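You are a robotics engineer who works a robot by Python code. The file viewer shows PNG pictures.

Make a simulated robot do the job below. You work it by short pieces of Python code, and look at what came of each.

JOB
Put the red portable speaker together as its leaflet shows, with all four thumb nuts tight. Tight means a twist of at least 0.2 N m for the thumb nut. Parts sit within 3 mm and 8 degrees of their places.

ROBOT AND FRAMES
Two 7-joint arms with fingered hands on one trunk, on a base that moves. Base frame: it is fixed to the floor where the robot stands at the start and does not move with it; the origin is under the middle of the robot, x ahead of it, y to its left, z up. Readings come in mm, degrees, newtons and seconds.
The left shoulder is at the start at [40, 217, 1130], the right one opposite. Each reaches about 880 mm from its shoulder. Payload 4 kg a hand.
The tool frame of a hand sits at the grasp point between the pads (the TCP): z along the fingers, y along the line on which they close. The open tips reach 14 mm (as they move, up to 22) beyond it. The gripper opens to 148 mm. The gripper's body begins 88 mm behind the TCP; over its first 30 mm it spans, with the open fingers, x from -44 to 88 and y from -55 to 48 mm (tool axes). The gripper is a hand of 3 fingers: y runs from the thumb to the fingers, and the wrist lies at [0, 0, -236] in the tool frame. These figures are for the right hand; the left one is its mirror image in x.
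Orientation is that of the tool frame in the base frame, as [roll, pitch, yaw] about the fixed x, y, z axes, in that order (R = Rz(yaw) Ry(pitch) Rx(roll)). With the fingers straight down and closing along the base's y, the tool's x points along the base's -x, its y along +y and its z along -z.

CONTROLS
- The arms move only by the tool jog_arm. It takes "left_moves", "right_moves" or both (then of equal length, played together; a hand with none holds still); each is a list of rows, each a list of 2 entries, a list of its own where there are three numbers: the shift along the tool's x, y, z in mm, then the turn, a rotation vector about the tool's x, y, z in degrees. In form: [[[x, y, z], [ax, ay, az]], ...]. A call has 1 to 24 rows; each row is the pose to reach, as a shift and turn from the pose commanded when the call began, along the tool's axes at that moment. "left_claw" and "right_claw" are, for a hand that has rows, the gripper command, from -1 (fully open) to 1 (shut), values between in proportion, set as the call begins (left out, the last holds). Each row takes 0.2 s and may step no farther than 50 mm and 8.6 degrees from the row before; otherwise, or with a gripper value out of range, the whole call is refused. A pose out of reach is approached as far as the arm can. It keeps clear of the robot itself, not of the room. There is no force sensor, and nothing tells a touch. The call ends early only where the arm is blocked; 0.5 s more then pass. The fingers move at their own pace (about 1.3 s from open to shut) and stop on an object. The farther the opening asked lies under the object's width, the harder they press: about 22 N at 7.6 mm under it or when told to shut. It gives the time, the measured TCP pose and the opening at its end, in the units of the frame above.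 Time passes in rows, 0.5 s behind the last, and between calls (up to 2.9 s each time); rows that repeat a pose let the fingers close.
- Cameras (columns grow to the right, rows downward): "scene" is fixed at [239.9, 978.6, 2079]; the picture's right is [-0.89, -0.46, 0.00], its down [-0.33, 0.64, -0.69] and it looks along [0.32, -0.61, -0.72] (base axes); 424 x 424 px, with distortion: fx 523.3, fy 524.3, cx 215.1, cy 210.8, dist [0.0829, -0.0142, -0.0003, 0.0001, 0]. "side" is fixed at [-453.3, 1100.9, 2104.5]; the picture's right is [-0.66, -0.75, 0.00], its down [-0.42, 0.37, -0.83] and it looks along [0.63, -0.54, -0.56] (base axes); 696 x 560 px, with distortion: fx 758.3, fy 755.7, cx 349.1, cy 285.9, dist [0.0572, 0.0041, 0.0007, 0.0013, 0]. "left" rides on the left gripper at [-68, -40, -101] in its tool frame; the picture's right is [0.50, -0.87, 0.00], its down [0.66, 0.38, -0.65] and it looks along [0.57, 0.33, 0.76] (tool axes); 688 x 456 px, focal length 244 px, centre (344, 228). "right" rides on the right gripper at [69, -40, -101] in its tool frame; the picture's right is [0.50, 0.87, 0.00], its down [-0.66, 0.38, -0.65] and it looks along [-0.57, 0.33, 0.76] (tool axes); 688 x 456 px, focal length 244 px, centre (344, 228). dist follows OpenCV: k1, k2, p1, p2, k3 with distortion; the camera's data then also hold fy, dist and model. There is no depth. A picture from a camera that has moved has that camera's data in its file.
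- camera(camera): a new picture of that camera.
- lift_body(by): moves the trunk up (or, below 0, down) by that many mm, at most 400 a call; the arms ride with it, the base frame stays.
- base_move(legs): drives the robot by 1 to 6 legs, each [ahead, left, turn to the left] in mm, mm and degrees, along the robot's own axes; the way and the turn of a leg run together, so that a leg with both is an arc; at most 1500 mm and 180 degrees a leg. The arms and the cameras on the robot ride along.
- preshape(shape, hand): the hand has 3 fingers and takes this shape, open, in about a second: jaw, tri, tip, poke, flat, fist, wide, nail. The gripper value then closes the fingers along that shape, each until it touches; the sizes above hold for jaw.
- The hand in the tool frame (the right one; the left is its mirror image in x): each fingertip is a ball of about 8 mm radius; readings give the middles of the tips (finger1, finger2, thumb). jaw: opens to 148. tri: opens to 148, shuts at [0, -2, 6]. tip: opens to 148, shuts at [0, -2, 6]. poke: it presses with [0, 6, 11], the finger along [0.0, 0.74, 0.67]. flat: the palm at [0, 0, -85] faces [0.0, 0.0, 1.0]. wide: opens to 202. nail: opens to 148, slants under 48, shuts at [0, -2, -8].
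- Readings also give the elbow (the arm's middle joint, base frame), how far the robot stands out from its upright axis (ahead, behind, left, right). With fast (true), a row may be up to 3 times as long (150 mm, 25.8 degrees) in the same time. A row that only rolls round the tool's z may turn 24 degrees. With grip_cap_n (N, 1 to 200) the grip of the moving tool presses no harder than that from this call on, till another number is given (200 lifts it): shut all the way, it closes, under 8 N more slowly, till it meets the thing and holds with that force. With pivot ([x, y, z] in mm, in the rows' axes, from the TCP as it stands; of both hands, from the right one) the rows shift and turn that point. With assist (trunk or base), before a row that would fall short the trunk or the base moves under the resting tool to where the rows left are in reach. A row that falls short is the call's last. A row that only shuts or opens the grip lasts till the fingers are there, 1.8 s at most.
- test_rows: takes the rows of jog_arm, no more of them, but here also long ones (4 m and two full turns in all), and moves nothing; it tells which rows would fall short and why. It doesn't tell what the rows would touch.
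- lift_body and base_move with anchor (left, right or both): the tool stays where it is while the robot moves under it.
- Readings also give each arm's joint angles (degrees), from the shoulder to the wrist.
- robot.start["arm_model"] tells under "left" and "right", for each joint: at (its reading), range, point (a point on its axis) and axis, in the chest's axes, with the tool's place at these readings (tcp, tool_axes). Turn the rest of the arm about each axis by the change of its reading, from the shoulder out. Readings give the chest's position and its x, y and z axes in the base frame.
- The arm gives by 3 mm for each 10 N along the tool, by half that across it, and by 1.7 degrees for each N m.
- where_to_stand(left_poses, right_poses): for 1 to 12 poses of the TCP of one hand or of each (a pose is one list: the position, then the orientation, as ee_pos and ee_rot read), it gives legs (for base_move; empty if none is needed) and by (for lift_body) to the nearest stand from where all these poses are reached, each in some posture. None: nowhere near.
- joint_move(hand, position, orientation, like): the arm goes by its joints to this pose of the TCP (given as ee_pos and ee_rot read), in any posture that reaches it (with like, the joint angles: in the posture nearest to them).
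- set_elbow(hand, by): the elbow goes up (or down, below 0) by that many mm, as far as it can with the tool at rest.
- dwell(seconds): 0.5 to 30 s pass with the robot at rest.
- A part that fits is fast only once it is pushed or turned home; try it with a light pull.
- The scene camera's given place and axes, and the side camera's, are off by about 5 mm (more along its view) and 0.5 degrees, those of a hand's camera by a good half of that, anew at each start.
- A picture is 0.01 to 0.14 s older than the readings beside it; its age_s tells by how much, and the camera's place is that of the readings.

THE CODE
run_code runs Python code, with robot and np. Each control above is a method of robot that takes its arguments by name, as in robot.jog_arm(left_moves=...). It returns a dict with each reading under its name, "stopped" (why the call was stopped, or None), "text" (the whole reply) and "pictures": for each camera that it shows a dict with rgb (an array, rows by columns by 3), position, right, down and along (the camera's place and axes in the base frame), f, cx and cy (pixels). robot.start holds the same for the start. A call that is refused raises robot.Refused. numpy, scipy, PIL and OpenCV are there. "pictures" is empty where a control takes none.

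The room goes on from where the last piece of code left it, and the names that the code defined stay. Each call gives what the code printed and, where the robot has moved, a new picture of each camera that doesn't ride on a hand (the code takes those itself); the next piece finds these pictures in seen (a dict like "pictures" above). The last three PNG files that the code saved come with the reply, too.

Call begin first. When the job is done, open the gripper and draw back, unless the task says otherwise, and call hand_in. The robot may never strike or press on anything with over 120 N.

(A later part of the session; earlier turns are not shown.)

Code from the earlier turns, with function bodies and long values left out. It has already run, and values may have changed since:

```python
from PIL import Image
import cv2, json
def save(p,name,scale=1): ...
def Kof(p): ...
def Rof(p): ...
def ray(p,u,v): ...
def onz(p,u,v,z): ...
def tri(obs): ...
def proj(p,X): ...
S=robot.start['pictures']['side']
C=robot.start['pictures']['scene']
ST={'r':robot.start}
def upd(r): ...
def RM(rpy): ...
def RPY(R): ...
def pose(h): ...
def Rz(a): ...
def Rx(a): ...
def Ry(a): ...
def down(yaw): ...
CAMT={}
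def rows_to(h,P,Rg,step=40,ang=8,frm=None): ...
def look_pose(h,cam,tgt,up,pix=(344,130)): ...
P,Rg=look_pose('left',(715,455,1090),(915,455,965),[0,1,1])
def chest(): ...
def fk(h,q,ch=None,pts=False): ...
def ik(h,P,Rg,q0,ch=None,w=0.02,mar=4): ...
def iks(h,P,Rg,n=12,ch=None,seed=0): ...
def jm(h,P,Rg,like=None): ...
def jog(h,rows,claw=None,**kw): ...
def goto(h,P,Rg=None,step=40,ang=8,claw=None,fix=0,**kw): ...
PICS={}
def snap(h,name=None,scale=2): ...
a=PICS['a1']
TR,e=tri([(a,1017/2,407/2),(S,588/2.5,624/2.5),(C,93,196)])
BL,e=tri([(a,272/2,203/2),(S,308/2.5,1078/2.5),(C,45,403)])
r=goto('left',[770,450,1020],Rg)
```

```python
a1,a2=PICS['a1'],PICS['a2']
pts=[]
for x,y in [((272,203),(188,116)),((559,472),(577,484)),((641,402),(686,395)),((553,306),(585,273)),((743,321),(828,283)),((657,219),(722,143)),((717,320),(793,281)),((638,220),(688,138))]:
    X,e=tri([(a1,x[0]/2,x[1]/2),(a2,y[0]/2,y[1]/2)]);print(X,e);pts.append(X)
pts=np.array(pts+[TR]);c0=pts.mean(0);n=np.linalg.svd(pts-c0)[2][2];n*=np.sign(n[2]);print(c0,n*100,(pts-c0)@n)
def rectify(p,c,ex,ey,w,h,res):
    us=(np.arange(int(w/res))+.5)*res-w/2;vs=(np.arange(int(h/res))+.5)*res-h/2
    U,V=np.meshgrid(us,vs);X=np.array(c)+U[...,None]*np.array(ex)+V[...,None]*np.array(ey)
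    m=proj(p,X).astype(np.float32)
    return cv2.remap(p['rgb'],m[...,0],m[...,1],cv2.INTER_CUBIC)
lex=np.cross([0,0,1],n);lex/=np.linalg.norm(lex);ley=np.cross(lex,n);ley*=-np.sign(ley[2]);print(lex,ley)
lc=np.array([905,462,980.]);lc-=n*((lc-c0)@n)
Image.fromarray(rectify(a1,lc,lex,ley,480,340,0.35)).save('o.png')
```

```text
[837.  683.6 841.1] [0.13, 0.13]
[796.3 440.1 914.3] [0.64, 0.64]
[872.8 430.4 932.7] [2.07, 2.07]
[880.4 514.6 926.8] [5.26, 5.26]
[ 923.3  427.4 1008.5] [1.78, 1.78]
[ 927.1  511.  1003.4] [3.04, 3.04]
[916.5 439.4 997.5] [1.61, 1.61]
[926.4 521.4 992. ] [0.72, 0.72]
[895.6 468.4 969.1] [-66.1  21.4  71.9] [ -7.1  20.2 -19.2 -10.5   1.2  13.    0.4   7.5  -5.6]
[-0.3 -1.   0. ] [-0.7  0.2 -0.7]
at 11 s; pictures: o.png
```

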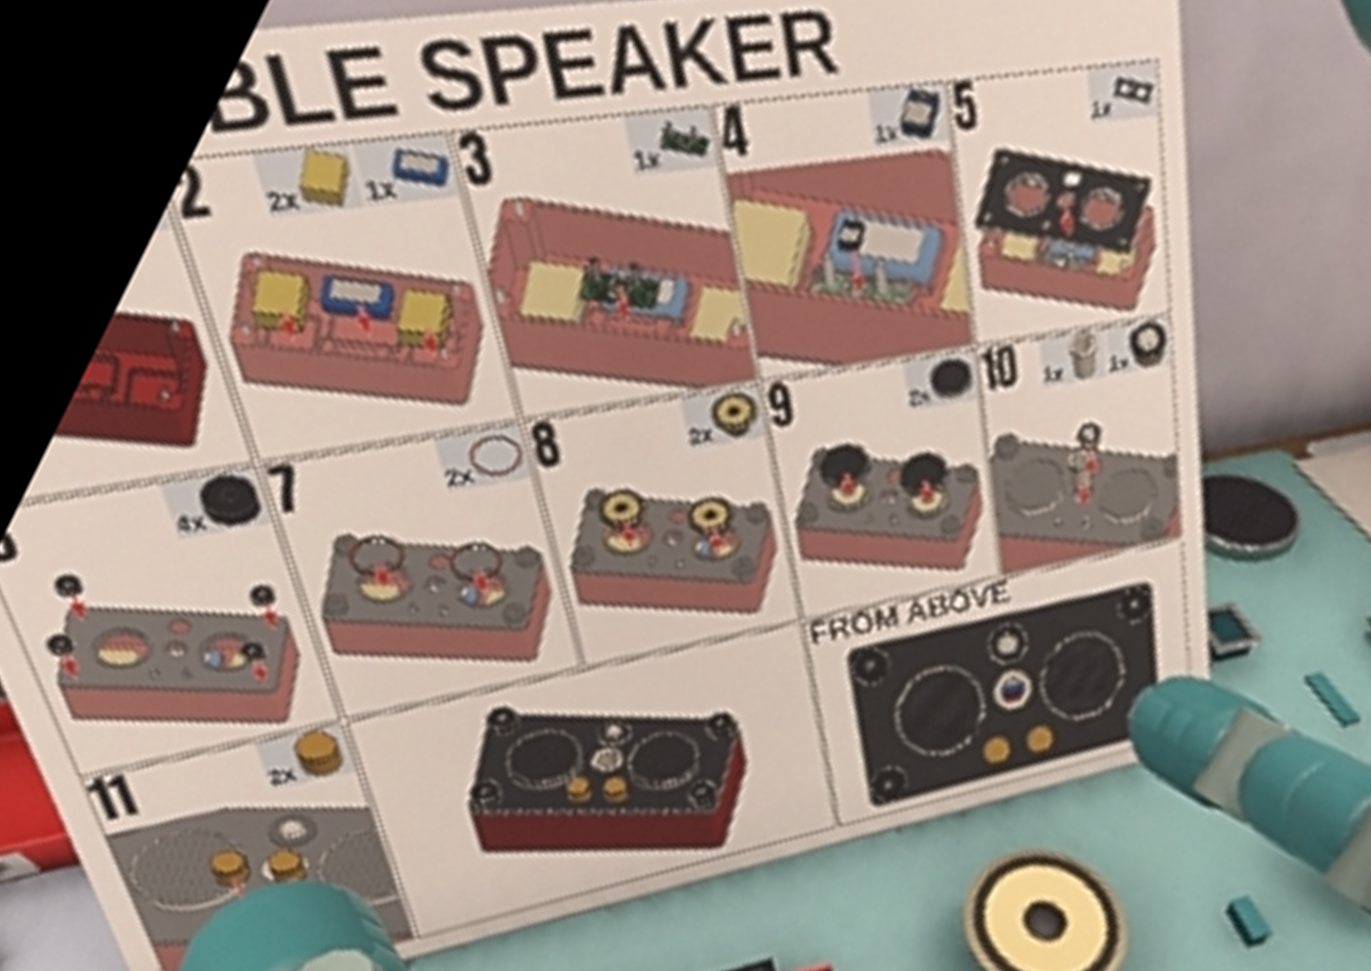

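```python
def match(pa,pb,up=2,ratio=.8):
    s=cv2.SIFT_create(contrastThreshold=0.02)
    g=lambda p:cv2.resize(cv2.cvtColor(p['rgb'],cv2.COLOR_RGB2GRAY),None,fx=up,fy=up,interpolation=cv2.INTER_CUBIC)
    ka,da=s.detectAndCompute(g(pa),None);kb,db=s.detectAndCompute(g(pb),None)
    out=[]
    for m,n_ in cv2.BFMatcher().knnMatch(da,db,k=2):
        if m.distance<ratio*n_.distance:
            A=(np.array(ka[m.queryIdx].pt))/up;B=(np.array(kb[m.trainIdx].pt))/up
            if np.linalg.norm(A-B)>3: out.append((A,B))
    return out
M=match(a1,a2);X=[]
for A,B in M:
    x,e=tri([(a1,*A),(a2,*B)])
    if e[0]<1 and x[2]>865 and 800<x[0]<1000 and 250<x[1]<700: X.append(x)
X=np.array(X);print(len(X))
for it in range(5):
    c0=X.mean(0);n=np.linalg.svd(X-c0)[2][2];n*=np.sign(n[2]);d=(X-c0)@n;X=X[np.abs(d)<2*d.std()]
print(c0,n*100,d.std(),len(X))
lex=np.cross([0,0,1],n);lex/=np.linalg.norm(lex);ley=np.cross(lex,n);ley*=-np.sign(ley[2]);print(lex,ley)
lc=np.array([905,462,980.]);lc-=n*((lc-c0)@n);ln=n.copy()
Image.fromarray(rectify(a1,lc,lex,ley,480,340,0.35)).save('o.png')
```

```text
276
[922.  509.8 994.7] [-88.    5.7  47.2] 1.9163341252527548 191
[-0.1 -1.   0. ] [-0.5  0.  -0.9]
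at 11 s; pictures: o.png
```

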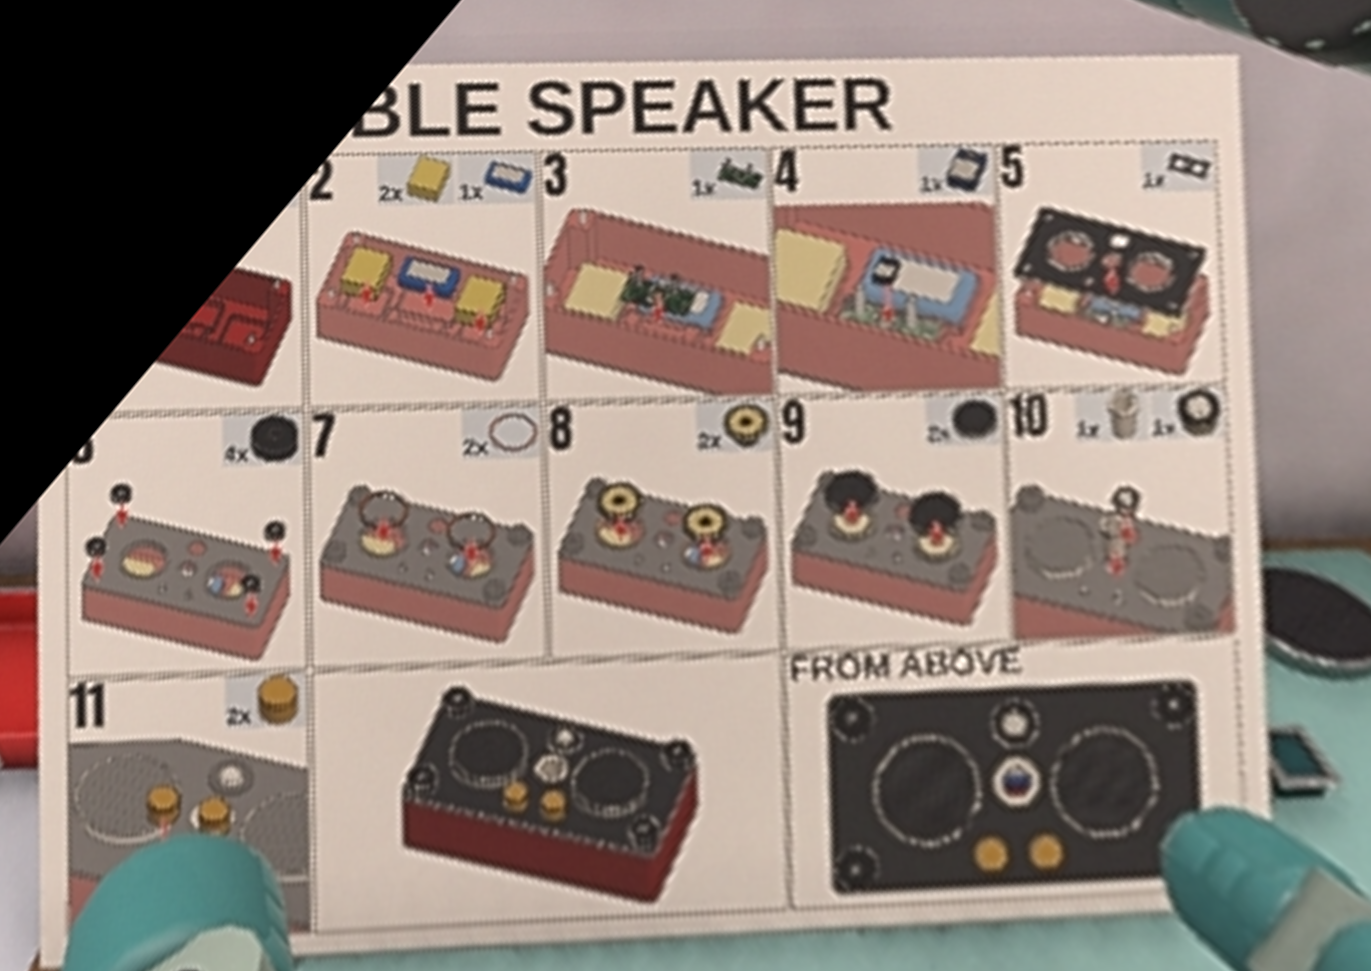

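```python
def tips(h,P=None,Rg=None):
    if P is None: P,Rg=pose(h)
    return np.array([P+Rg@np.array(t) for t in ST['r'][h+'_fingertips']])
def lpt(u,v): return lc+lex*(u*.35-240)+ley*(v*.35-170)
ln2=np.array([-.87,.03,.49])
def panelpose(T,Rg,pix=(344,90)):
    d=Rg@CAMT['left'][1]@np.array([(pix[0]-344)/243.5,(pix[1]-228)/243.5,1]);d/=np.linalg.norm(d)
    for D in range(100,400,2):
        P=T-d*D-Rg@CAMT['left'][0];t=tips('left',P,Rg)
        if ((t-lc)@ln2).min()>36 and t[:,2].min()>900: return P,D
plist={'1':(190,280),'2':(425,280),'3':(660,280),'4':(885,270),'5':(1115,270),'6':(190,540),'7':(430,540),'8':(665,530),'9':(895,520),'10':(1120,520),'11':(190,800),'f':(550,790),'t':(1015,780)}
outs={}
for k in ['3','4','5','2','1']:
    T=lpt(*plist[k]);P,D=panelpose(T,Rg);rows=rows_to('left',P,Rg)
    tx=robot.test_rows(left_moves=rows)['text'];print(k,P,D,tx[:200])
    if 'short' in tx.split('\n')[0]: continue
    goto('left',P,Rg);p=snap('left');PICS['p'+k]=p
    outs[k]=rectify(p,T,lex,ley,100,100,0.15)
ks=list(outs)
Image.fromarray(np.hstack([outs[k] for k in ks[:2]])).save('o1.png')
if len(ks)>2: Image.fromarray(np.hstack([outs[k] for k in ks[2:]])).save('o2.png')
```

```text
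3 [ 864.   416.2 1040.9] 190 every row is in reach
left fingertips at the last pose, as now bent (base frame): [[847.0, 494.0, 1021.0], [869.0, 359.0, 983.0], [903.0, 402.0, 1114.0]]
goto err [3.8 0.5 0.7] 0.3
4 [ 862.3  337.7 1043.1] 188 every row is in reach
left fingertips at the last pose, as now bent (base frame): [[841.0, 415.0, 1023.0], [863.0, 280.0, 984.0], [897.0, 323.0, 1115.0]]
5 [ 858.9  257.5 1042.2] 186 every row is in reach
left fingertips at the last pose, as now bent (base frame): [[838.0, 335.0, 1022.0], [860.0, 201.0, 983.0], [895.0, 244.0, 1114.0]]
2 [ 867.5  498.  1041.8] 192 every row is in reach
left fingertips at the last pose, as now bent (base frame): [[847.0, 575.0, 1021.0], [869.0, 440.0, 982.0], [904.0, 483.0, 1113.0]]
1 [ 871.   579.9 1042.7] 194 every row is in reach
left fingertips at the last pose, as now bent (base frame): [[849.0, 656.0, 1022.0], [872.0, 521.0, 983.0], [907.0, 564.0, 1114.0]]
at 17 s; pictures: scene, side, o1.png, o2.png
```

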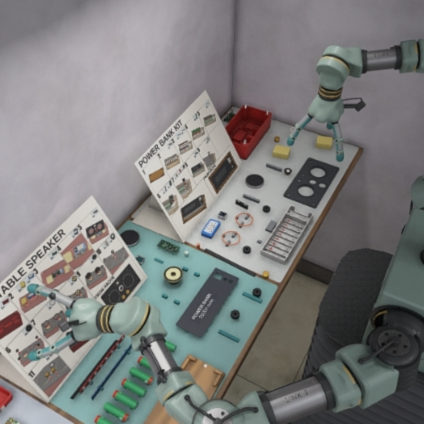

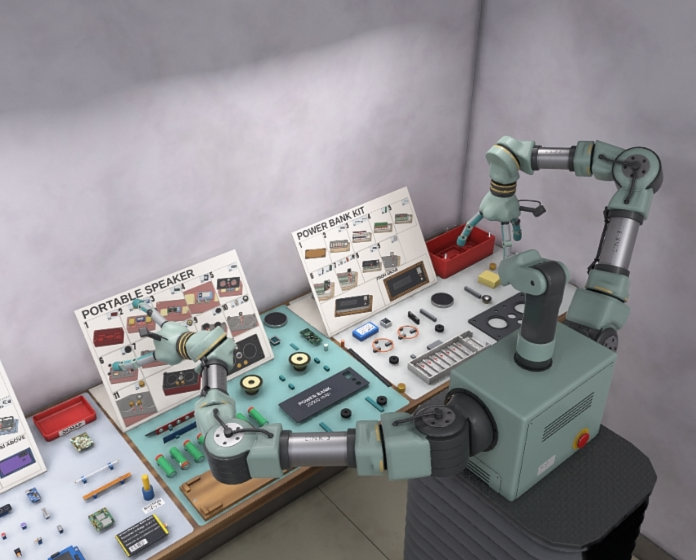

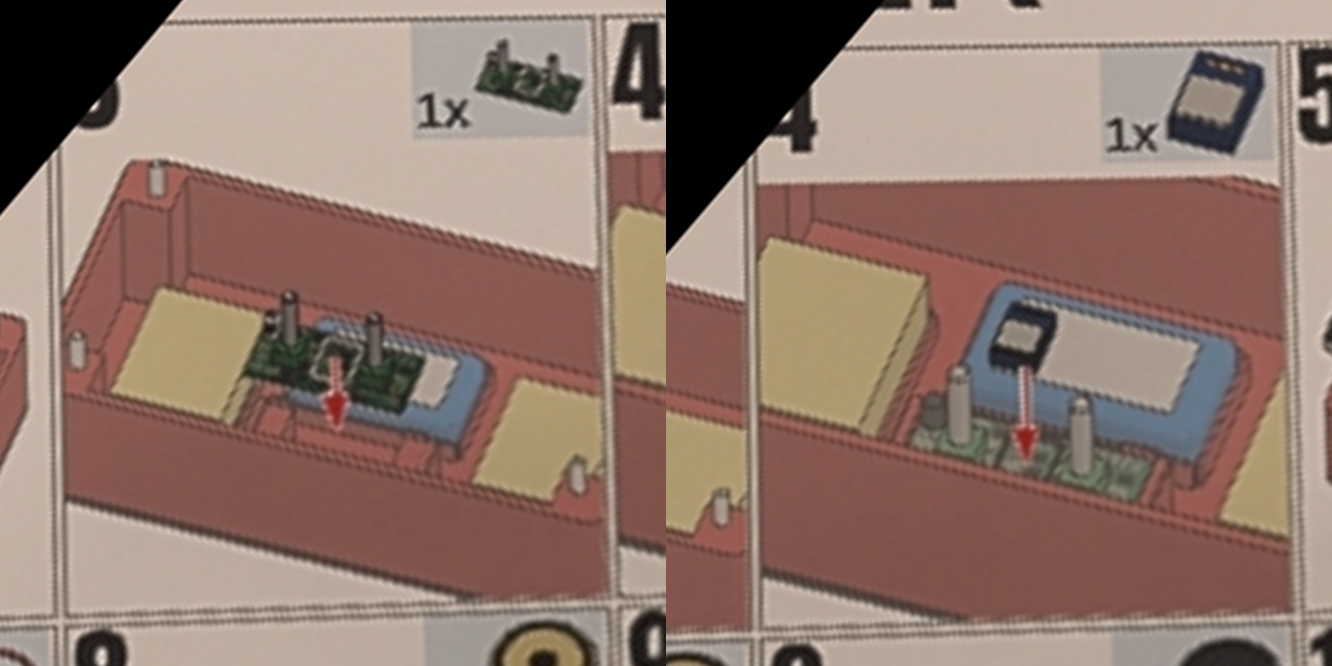

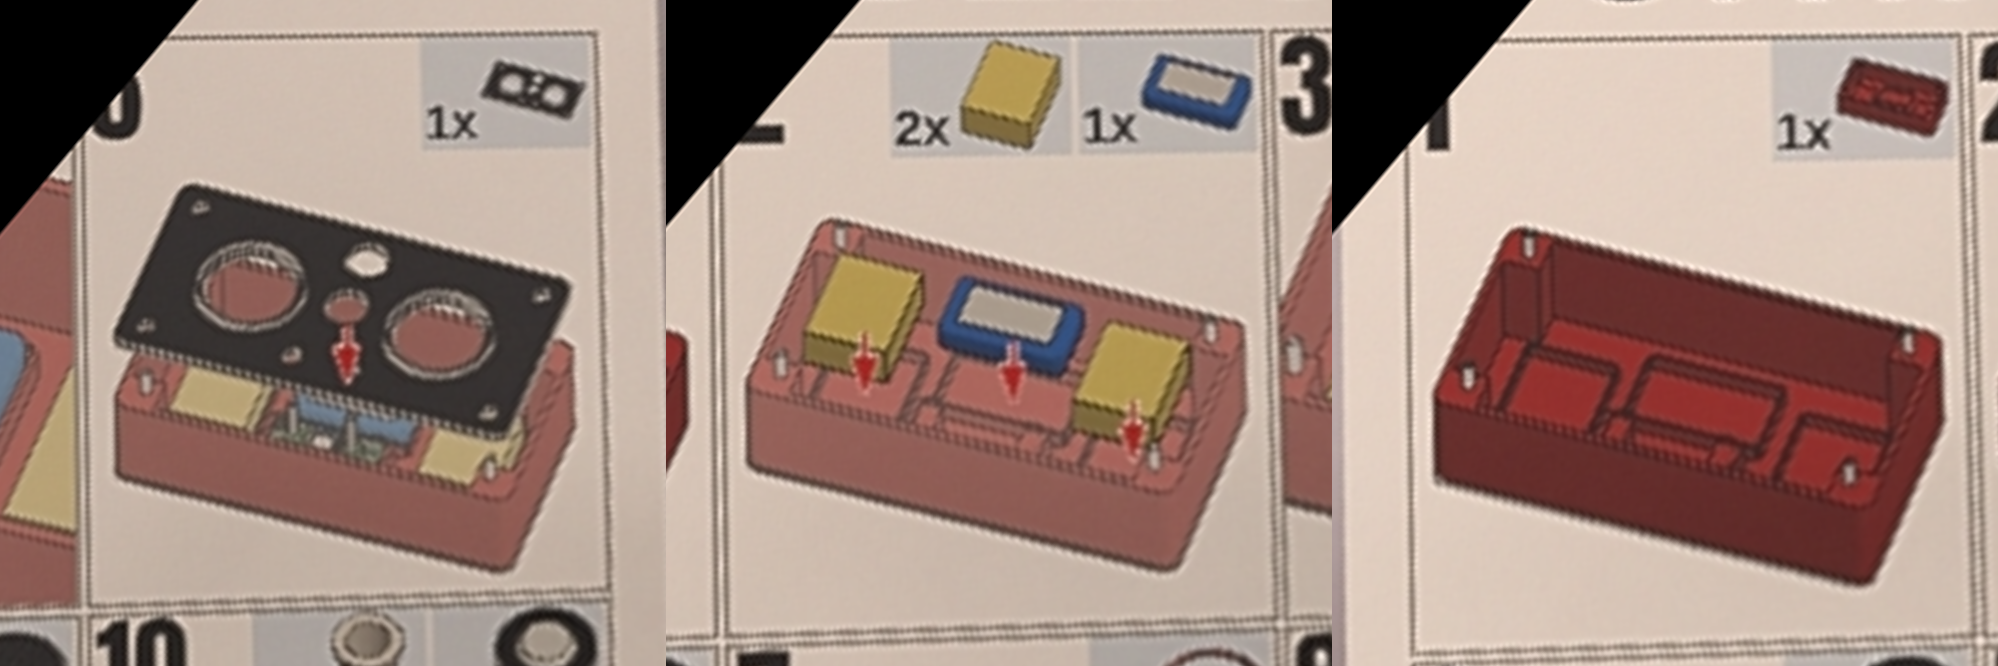

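```python
for k in ['6','7','8','9','10']:
    T=lpt(*plist[k]);P,D=panelpose(T,Rg,(344,105));rows=rows_to('left',P,Rg)
    tx=robot.test_rows(left_moves=rows)['text'];print(k,P,D,tx[:200])
    if 'short' in tx.split('\n')[0]: continue
    goto('left',P,Rg);p=snap('left');PICS['p'+k]=p
    outs[k]=rectify(p,T,lex,ley,100,100,0.15)
for k in ['t','f','11']:
    T=lpt(*plist[k]);P,D=panelpose(T,Rg,(330,150));rows=rows_to('left',P,Rg)
    tx=robot.test_rows(left_moves=rows)['text'];print(k,P,D,tx[:200])
    if 'short' in tx.split('\n')[0]: continue
    goto('left',P,Rg);p=snap('left');PICS['p'+k]=p
    outs[k]=rectify(p,T,lex,ley,150 if k!='11' else 100,100,0.15)
Image.fromarray(np.hstack([outs[k] for k in ['6','7','8']])).save('o1.png')
Image.fromarray(np.hstack([outs[k] for k in ['9','10','11']])).save('o2.png')
Image.fromarray(np.hstack([outs[k] for k in ['f','t']])).save('o3.png')
```

```text
6 [830.5 589.7 968.1] 194 every row is in reach
left fingertips at the last pose, as now bent (base frame): [[809.0, 666.0, 948.0], [832.0, 532.0, 909.0], [867.0, 575.0, 1040.0]]
7 [826.9 506.  967.1] 192 every row is in reach
left fingertips at the last pose, as now bent (base frame): [[806.0, 583.0, 947.0], [829.0, 448.0, 908.0], [864.0, 491.0, 1039.0]]
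8 [825.  424.  969.2] 190 every row is in reach
left fingertips at the last pose, as now bent (base frame): [[805.0, 502.0, 947.0], [828.0, 367.0, 909.0], [862.0, 410.0, 1040.0]]
9 [823.2 343.7 971.4] 188 every row is in reach
left fingertips at the last pose, as now bent (base frame): [[804.0, 422.0, 951.0], [827.0, 287.0, 913.0], [861.0, 330.0, 1044.0]]
10 [819.8 265.2 970.4] 186 every row is in reach
left fingertips at the last pose, as now bent (base frame): [[802.0, 342.0, 951.0], [825.0, 207.0, 912.0], [859.0, 250.0, 1043.0]]
t [733.  321.9 958.6] 262 every row is in reach
left fingertips at the last pose, as now bent (base frame): [[715.0, 400.0, 938.0], [737.0, 265.0, 900.0], [772.0, 308.0, 1031.0]]
goto err [4.1 3.  0.6] 0.3
f [737.  484.5 959.1] 268 every row is in reach
left fingertips at the last pose, as now bent (base frame): [[715.0, 559.0, 939.0], [737.0, 425.0, 900.0], [772.0, 467.0, 1031.0]]
goto err [ 0.8 -2.5 -1.1] 0.2
11 [740.3 610.5 958.4] 272 every row is in reach
left fingertips at the last pose, as now bent (base frame): [[718.0, 688.0, 940.0], [741.0, 553.0, 900.0], [775.0, 596.0, 1032.0]]
goto err [-2.5  1.5  0.8] 0.2
at 28 s; pictures: scene, side, o1.png, o2.png, o3.png
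```

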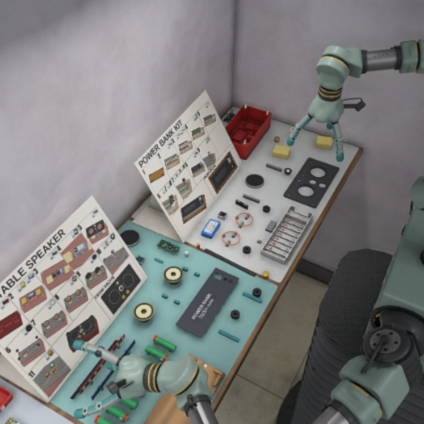

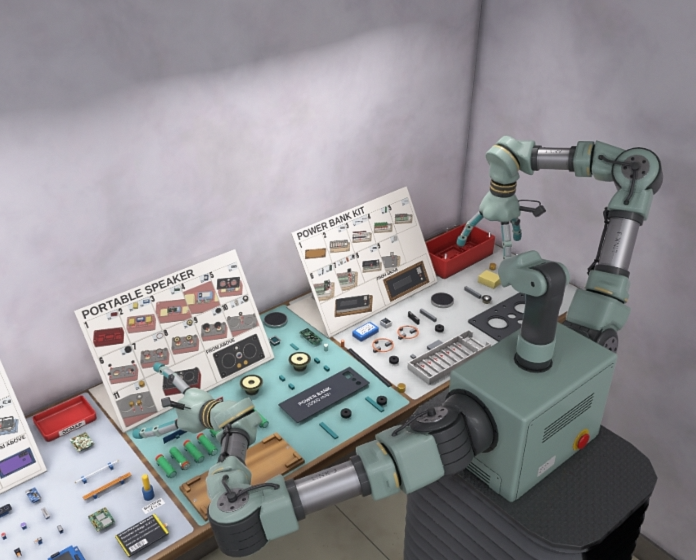

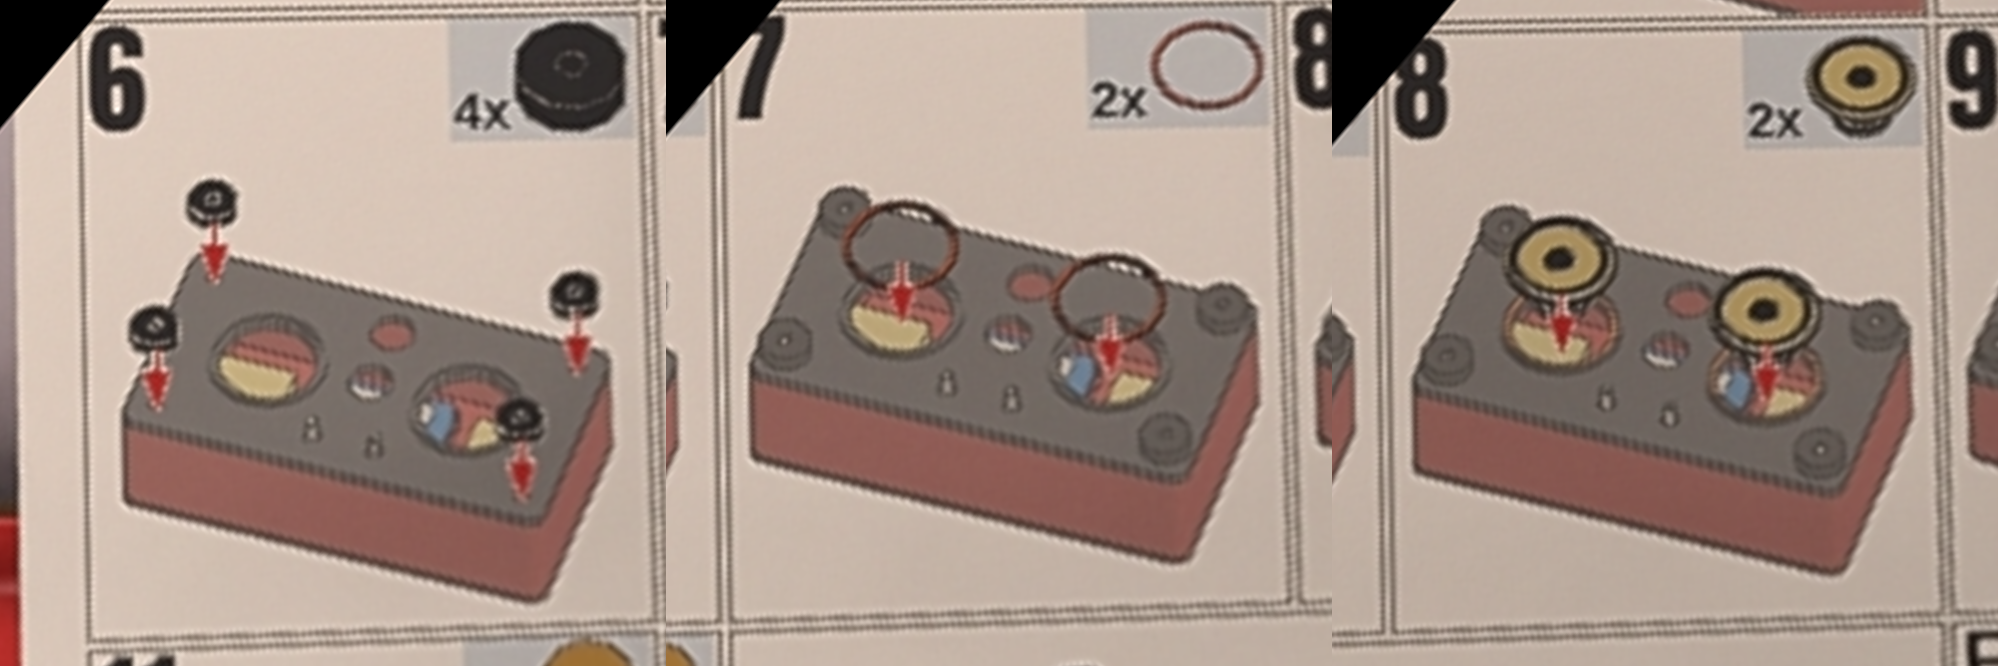

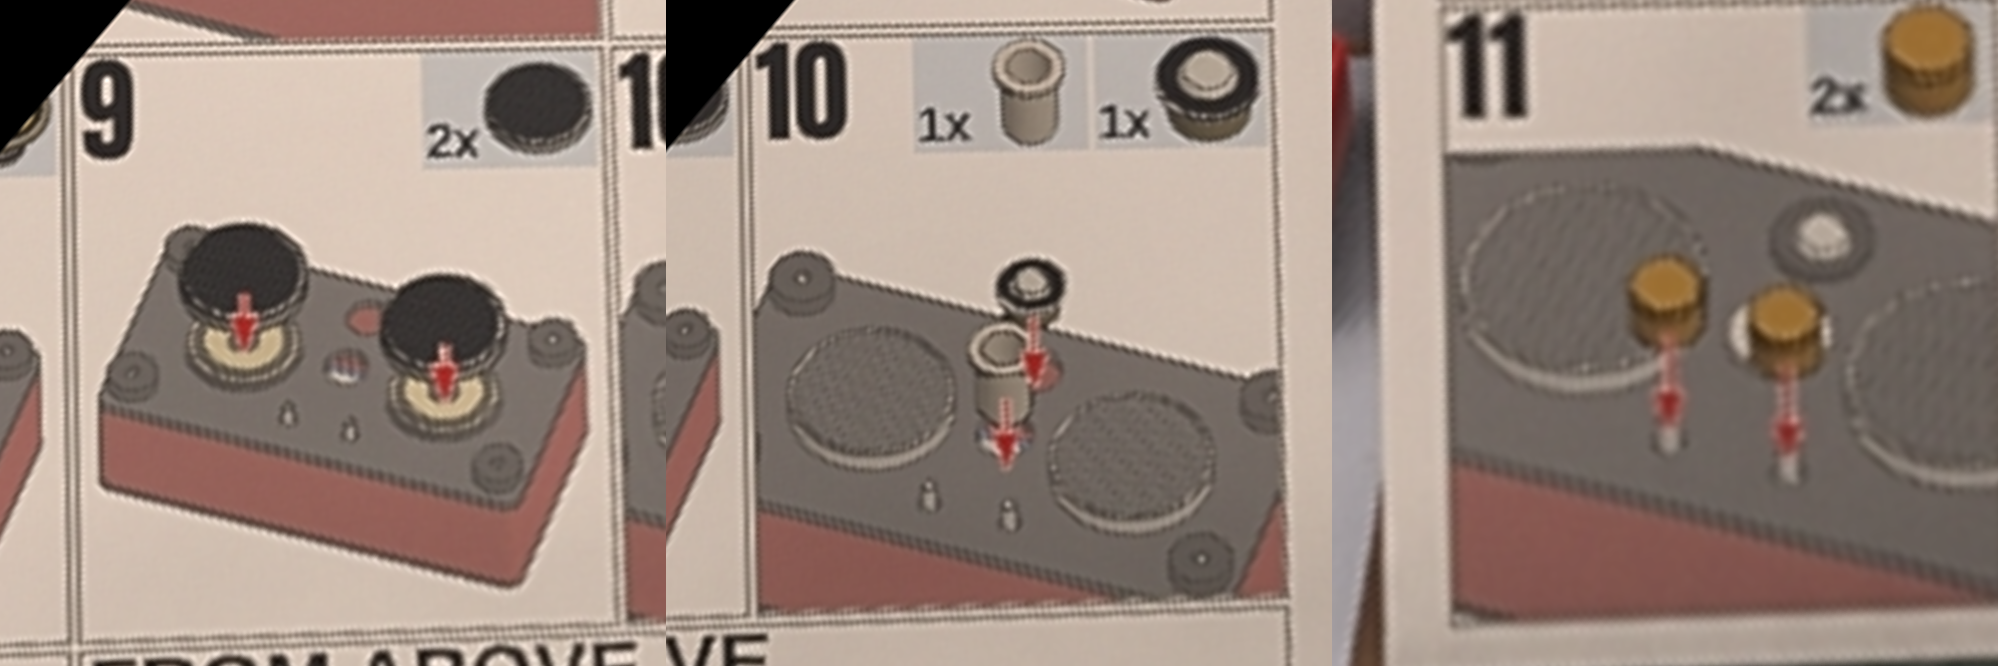

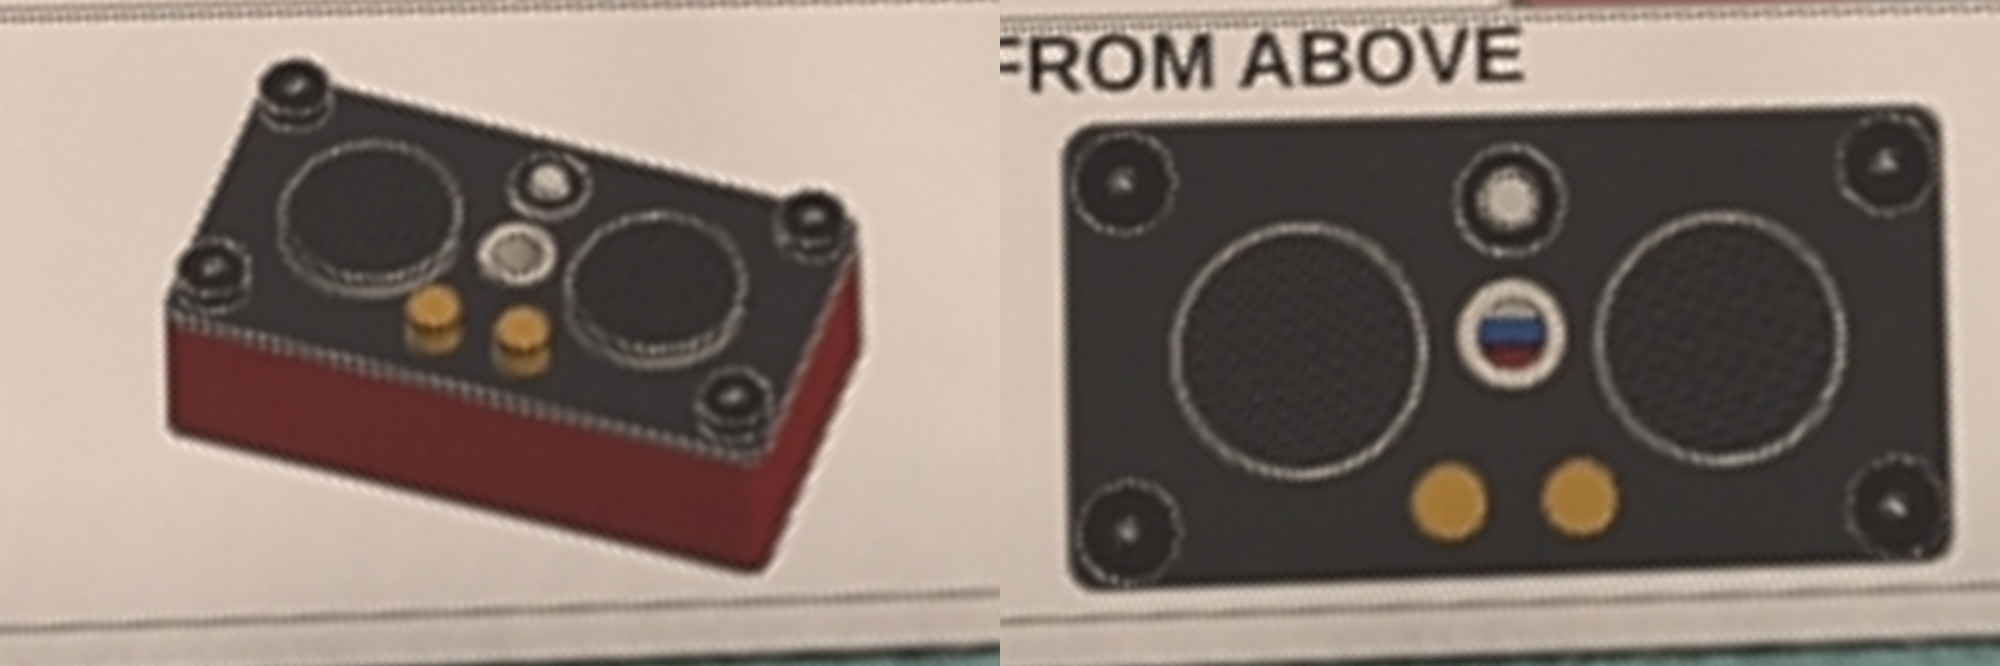

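```python
goto('left',[740,450,1080],Rg)
sol=iks('left',np.array([680,350,1050.]),down(150));print(sol)
```

```text
goto err [-1.1 -1.7 -1.9] 0.5
[(array([ 114.9,   30.2, -105.3,   76.7, -106.2,  113.6,   66.7]), 42, array([ 461.6,  522.7, 1260.7])), (array([ 109.9,   31. ,  -95.9,   76.7,  147.4, -121.6,  -32.2]), 17, array([ 468.6,  526.5, 1237.8]))]
at 30 s; pictures: scene, side
```

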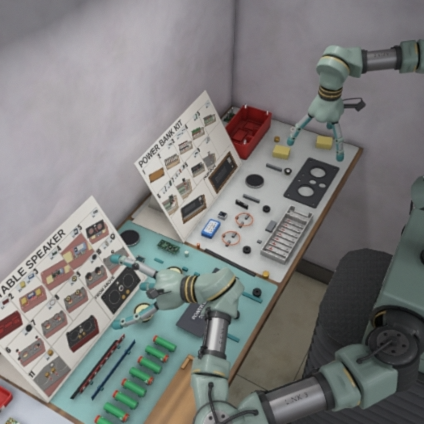

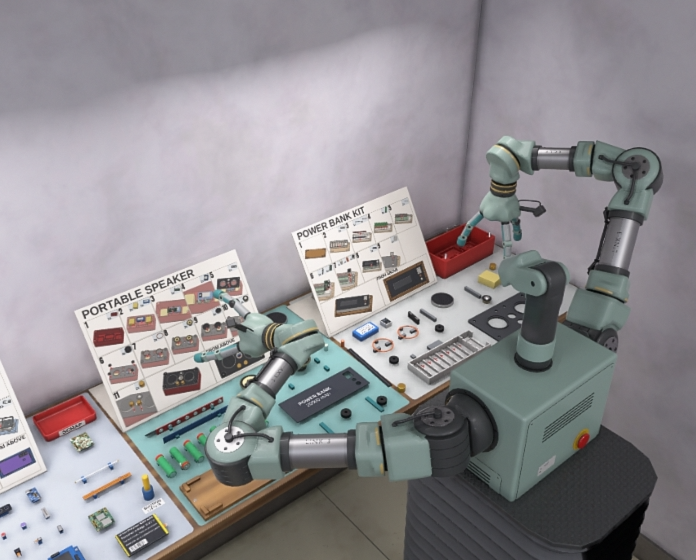

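```python
def jpath(h,q1,n=10):
    q0=np.array(ST['r'][h+'_joint angles'])
    for s in np.linspace(0,1,n+1):
        P,Rt=fk(h,q0+(np.array(q1)-q0)*s);t=tips(h,P,Rt)
        print(round(s,1),P,'maxx',t[:,0].max().round(),'minz',t[:,2].min().round())
s=iks('left',np.array([620,400,1130.]),down(150));print(s)
jpath('left',s[0][0])
```

```text
[(array([ 127. ,   38.6, -106.9,   84.6, -105.9,  124.2,   60.7]), 40, array([ 406.3,  569.4, 1304.4])), (array([ 128.3,   38.6, -109.2,   85.3,  160. , -121.6,  -34.4]), 4, array([ 402.7,  569.4, 1309.4])), (array([145. , -19. , 142.8,  84.6,   7.5,  92.2,  -0.9]), 4, array([ 379.8,  262.1, 1403.3])), (array([ 145. ,  -19. ,  142.8,   84.5, -117.6,  -92.2, -126. ]), 4, array([ 379.9,  262.1, 1403.2])), (array([-47.8, 143. ,  63.7,  84.6, -96.9, 116.6,  62.2]), 4, array([ 395.8,  562.2, 1326. ]))]
0.0 [ 735.1  448.8 1080.8] maxx 771.0 minz 1022.0
0.1 [ 769.6  393.7 1139.6] maxx 785.0 minz 1088.0
0.2 [ 780.1  331.7 1204.1] maxx 803.0 minz 1137.0
0.3 [ 763.9  267.  1254.1] maxx 802.0 minz 1183.0
0.4 [ 729.2  208.4 1272.6] maxx 768.0 minz 1199.0
0.5 [ 691.   168.9 1254.3] maxx 743.0 minz 1176.0
0.6 [ 662.9  161.  1208.5] maxx 730.0 minz 1127.0
0.7 [ 649.6  190.5 1155.9] maxx 728.0 minz 1083.0
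0.8 [ 645.4  252.2 1118.6] maxx 728.0 minz 1068.0
0.9 [ 638.6  329.4 1110.1] maxx 711.0 minz 1087.0
1.0 [ 620.  400. 1130.] maxx 662.0 minz 1124.0
at 30 s; pictures: none, as the robot has not moved
```

```python
jm('left',[620,400,1130.],down(150),s[0][0])
SV=[]
def ortho(p,cx,cy,w,h,res=0.3,z=845):
    # picture: up = +x, left = +y
    return rectify(p,[cx,cy,z],[0,-1,0],[-1,0,0],w,h,res)
for i,(P,y) in enumerate([([700,330,1020],180),([740,220,1000],200),([640,150,1000],180)]):
    goto('left',P,down(y));SV.append(snap('left','s%d'%i))
```

```text
goto err [ 2.5 -1.5  1.1] 0.3
goto err [-2.6  1.3  0.4] 0.2
at 41 s; pictures: scene, side, s0.png, s1.png, s2.png
```

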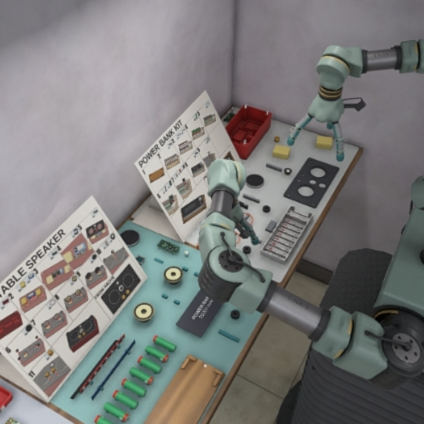

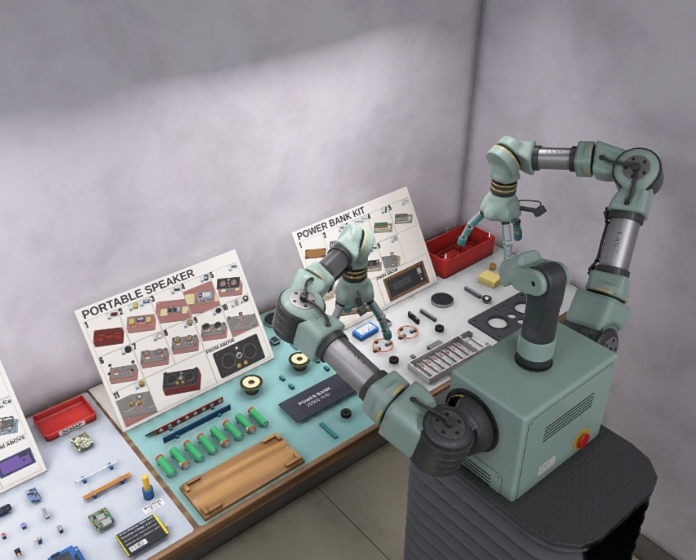

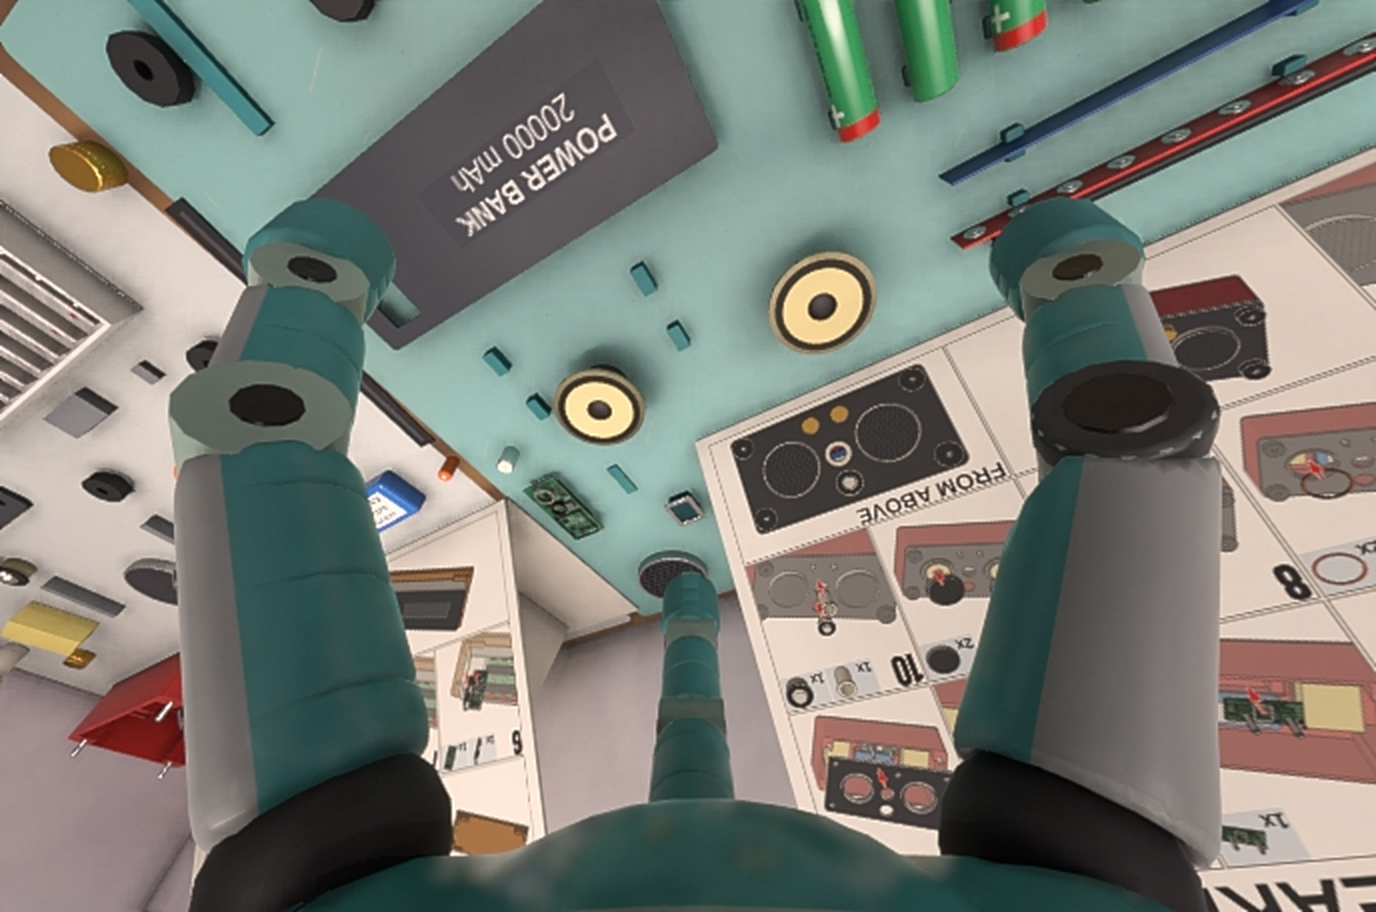

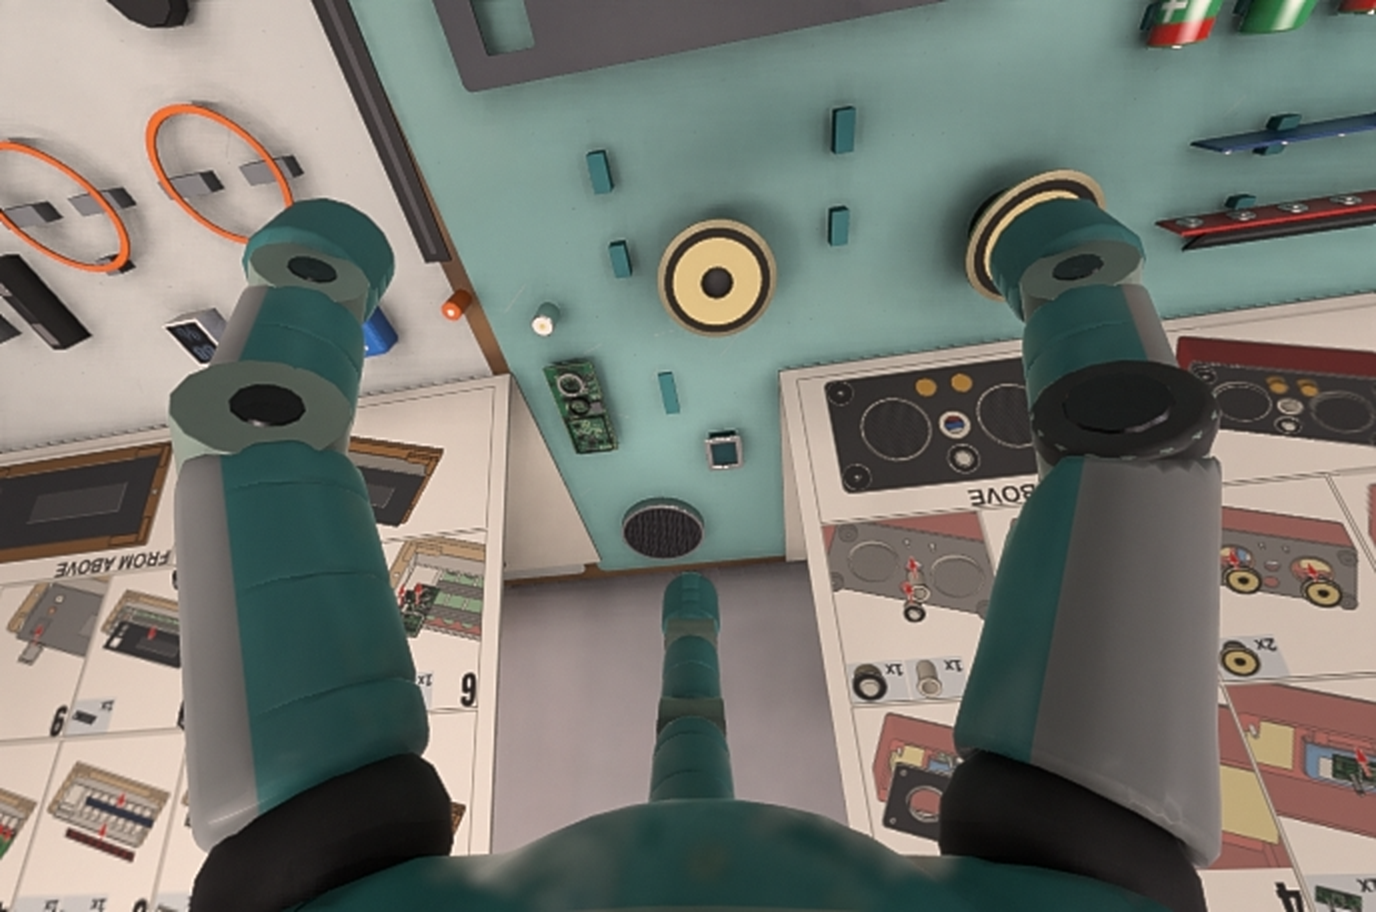

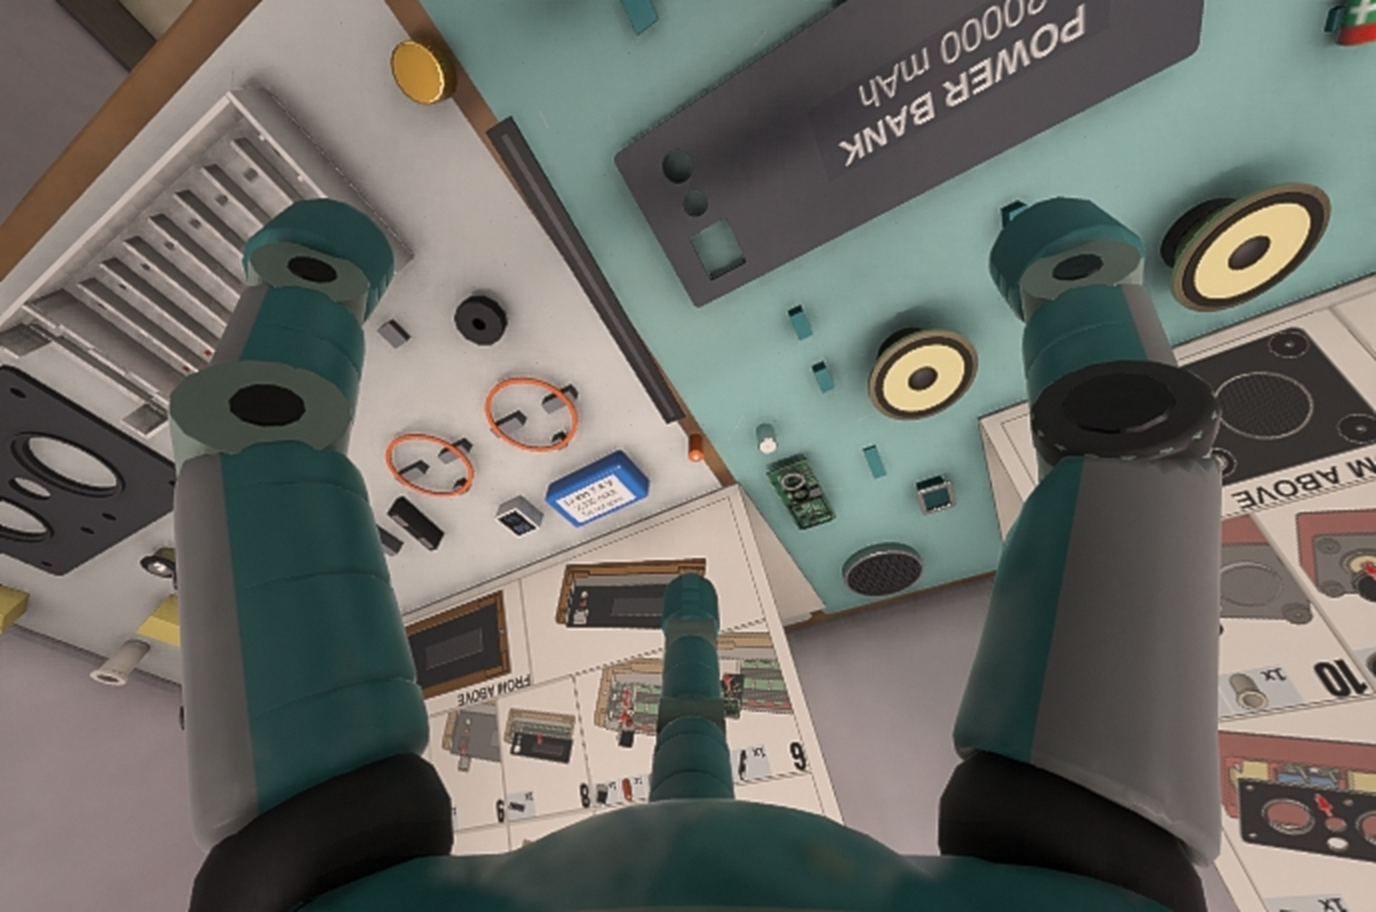

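```python
goto('left',[620,400,1050],down(180))
s=iks('right',np.array([620,-120,1080.]),down(0));print(s)
jpath('right',s[0][0])
q0=np.array(ST['r']['right_joint angles'])
for t in np.linspace(0,1,6): print(fk('right',q0+(s[0][0]-q0)*t,pts=True)[2][3])
```

```text
goto err [2.5 1.5 1. ] 0.4
[(array([ 121.1,   43. , -104.9,   90.1, -108.2,  119.5,   94.8]), 42, array([ 407.7, -296.2, 1271.1])), (array([ 119.5,   43.2, -102.2,   90. ,  153.2, -121.8,   -2.1]), 11, array([ 410.1, -297.4, 1264.8])), (array([-47.2, 141.2,  54.8,  90.1, -90.2, 103.4,  97.4]), 6, array([ 389.6, -278.2, 1320.8])), (array([ 141. ,  -19. ,  141.8,   90.1, -117.3,  -83.3, -104.5]), 4, array([ 397.4,   32.9, 1387.4]))]
0.0 [ 508.1 -192.8 1152.1] maxx 578.0 minz 1146.0
0.1 [ 479.6 -272.  1158. ] maxx 557.0 minz 1142.0
0.2 [ 453.5 -324.9 1133.9] maxx 533.0 minz 1106.0
0.3 [ 443.6 -347.4 1091.3] maxx 524.0 minz 1053.0
0.4 [ 454.5 -340.2 1045.5] maxx 535.0 minz 999.0
0.5 [ 481.8 -308.9 1009.8] maxx 562.0 minz 959.0
0.6 [ 516.7 -262.3  991.7] maxx 596.0 minz 940.0
0.7 [ 550.7 -211.1  991.7] maxx 628.0 minz 943.0
0.8 [ 579.4 -165.6 1007.3] maxx 654.0 minz 967.0
0.9 [ 602.2 -133.8 1036.2] maxx 673.0 minz 1010.0
1.0 [ 620. -120. 1080.] maxx 690.0 minz 1074.0
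[ 245.7 -287.7 1409.6]
[ 138.5 -380.2 1321.1]
[ 136.6 -428.8 1193.2]
[ 231.8 -427.4 1118.2]
[ 350.8 -379.5 1150. ]
[ 407.7 -296.2 1271.1]
at 43 s; pictures: scene, side
```

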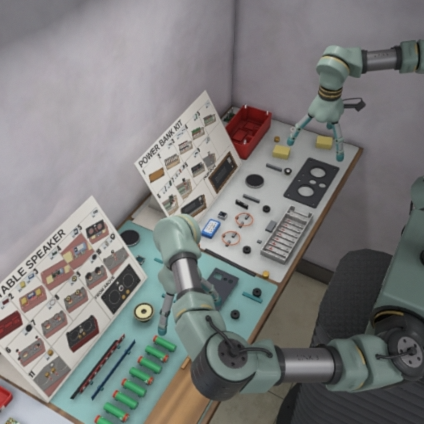

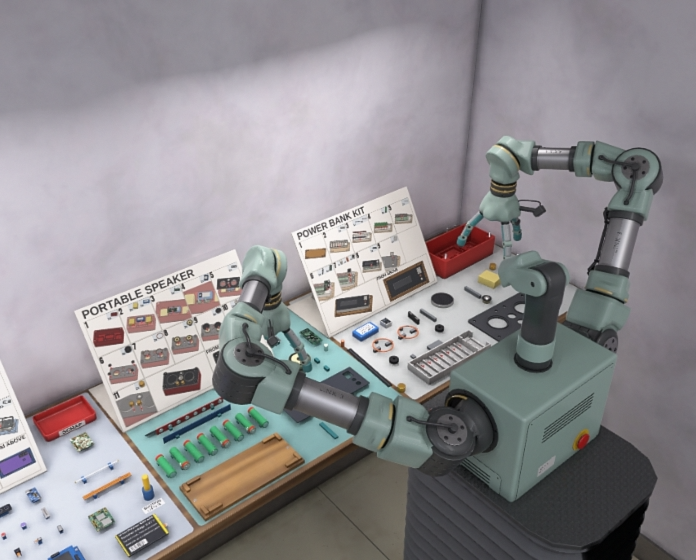

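```python
s=iks('right',np.array([620,-120,1140.]),down(0))
r=jm('right',[620,-120,1140.],down(0),s[0][0]);print(r['right_joint angles'],r['stands out'])
SR=[]
for i,(P,y) in enumerate([([660,-60,1000],-20),([660,-200,1000],-30),([660,-330,1020],-45)]):
    rows=rows_to('right',P,down(y));print(robot.test_rows(right_moves=rows)['text'][:150])
    r=goto('right',P,down(y));SR.append(snap('right','t%d'%i));print(r['right_elbow'],r['stands out'])
```

```text
[128.2, 40.1, -106.6, 84.2, -107.4, 126.8, 87.7] [586.0, 276.0, 521.0, 506.0]
every row is in reach
right fingertips at the last pose, as now bent (base frame): [[606.0, 3.0, 995.0], [740.0, -46.0, 994.0], [631.0, -137.0, 995.0]
[460.4, -257.0, 1223.7] [631.0, 276.0, 522.0, 477.0]
every row is in reach
right fingertips at the last pose, as now bent (base frame): [[619.0, -130.0, 994.0], [742.0, -201.0, 994.0], [619.0, -272.0, 99
goto err [-0.9 -1.9 -3. ] 0.1
[404.7, -327.8, 1213.8] [631.0, 276.0, 521.0, 548.0]
every row is in reach
right fingertips at the last pose, as now bent (base frame): [[639.0, -250.0, 1016.0], [740.0, -351.0, 1016.0], [603.0, -387.0, 
[378.5, -348.4, 1220.7] [632.0, 276.0, 520.0, 568.0]
at 55 s; pictures: scene, side, t0.png, t1.png, t2.png
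```

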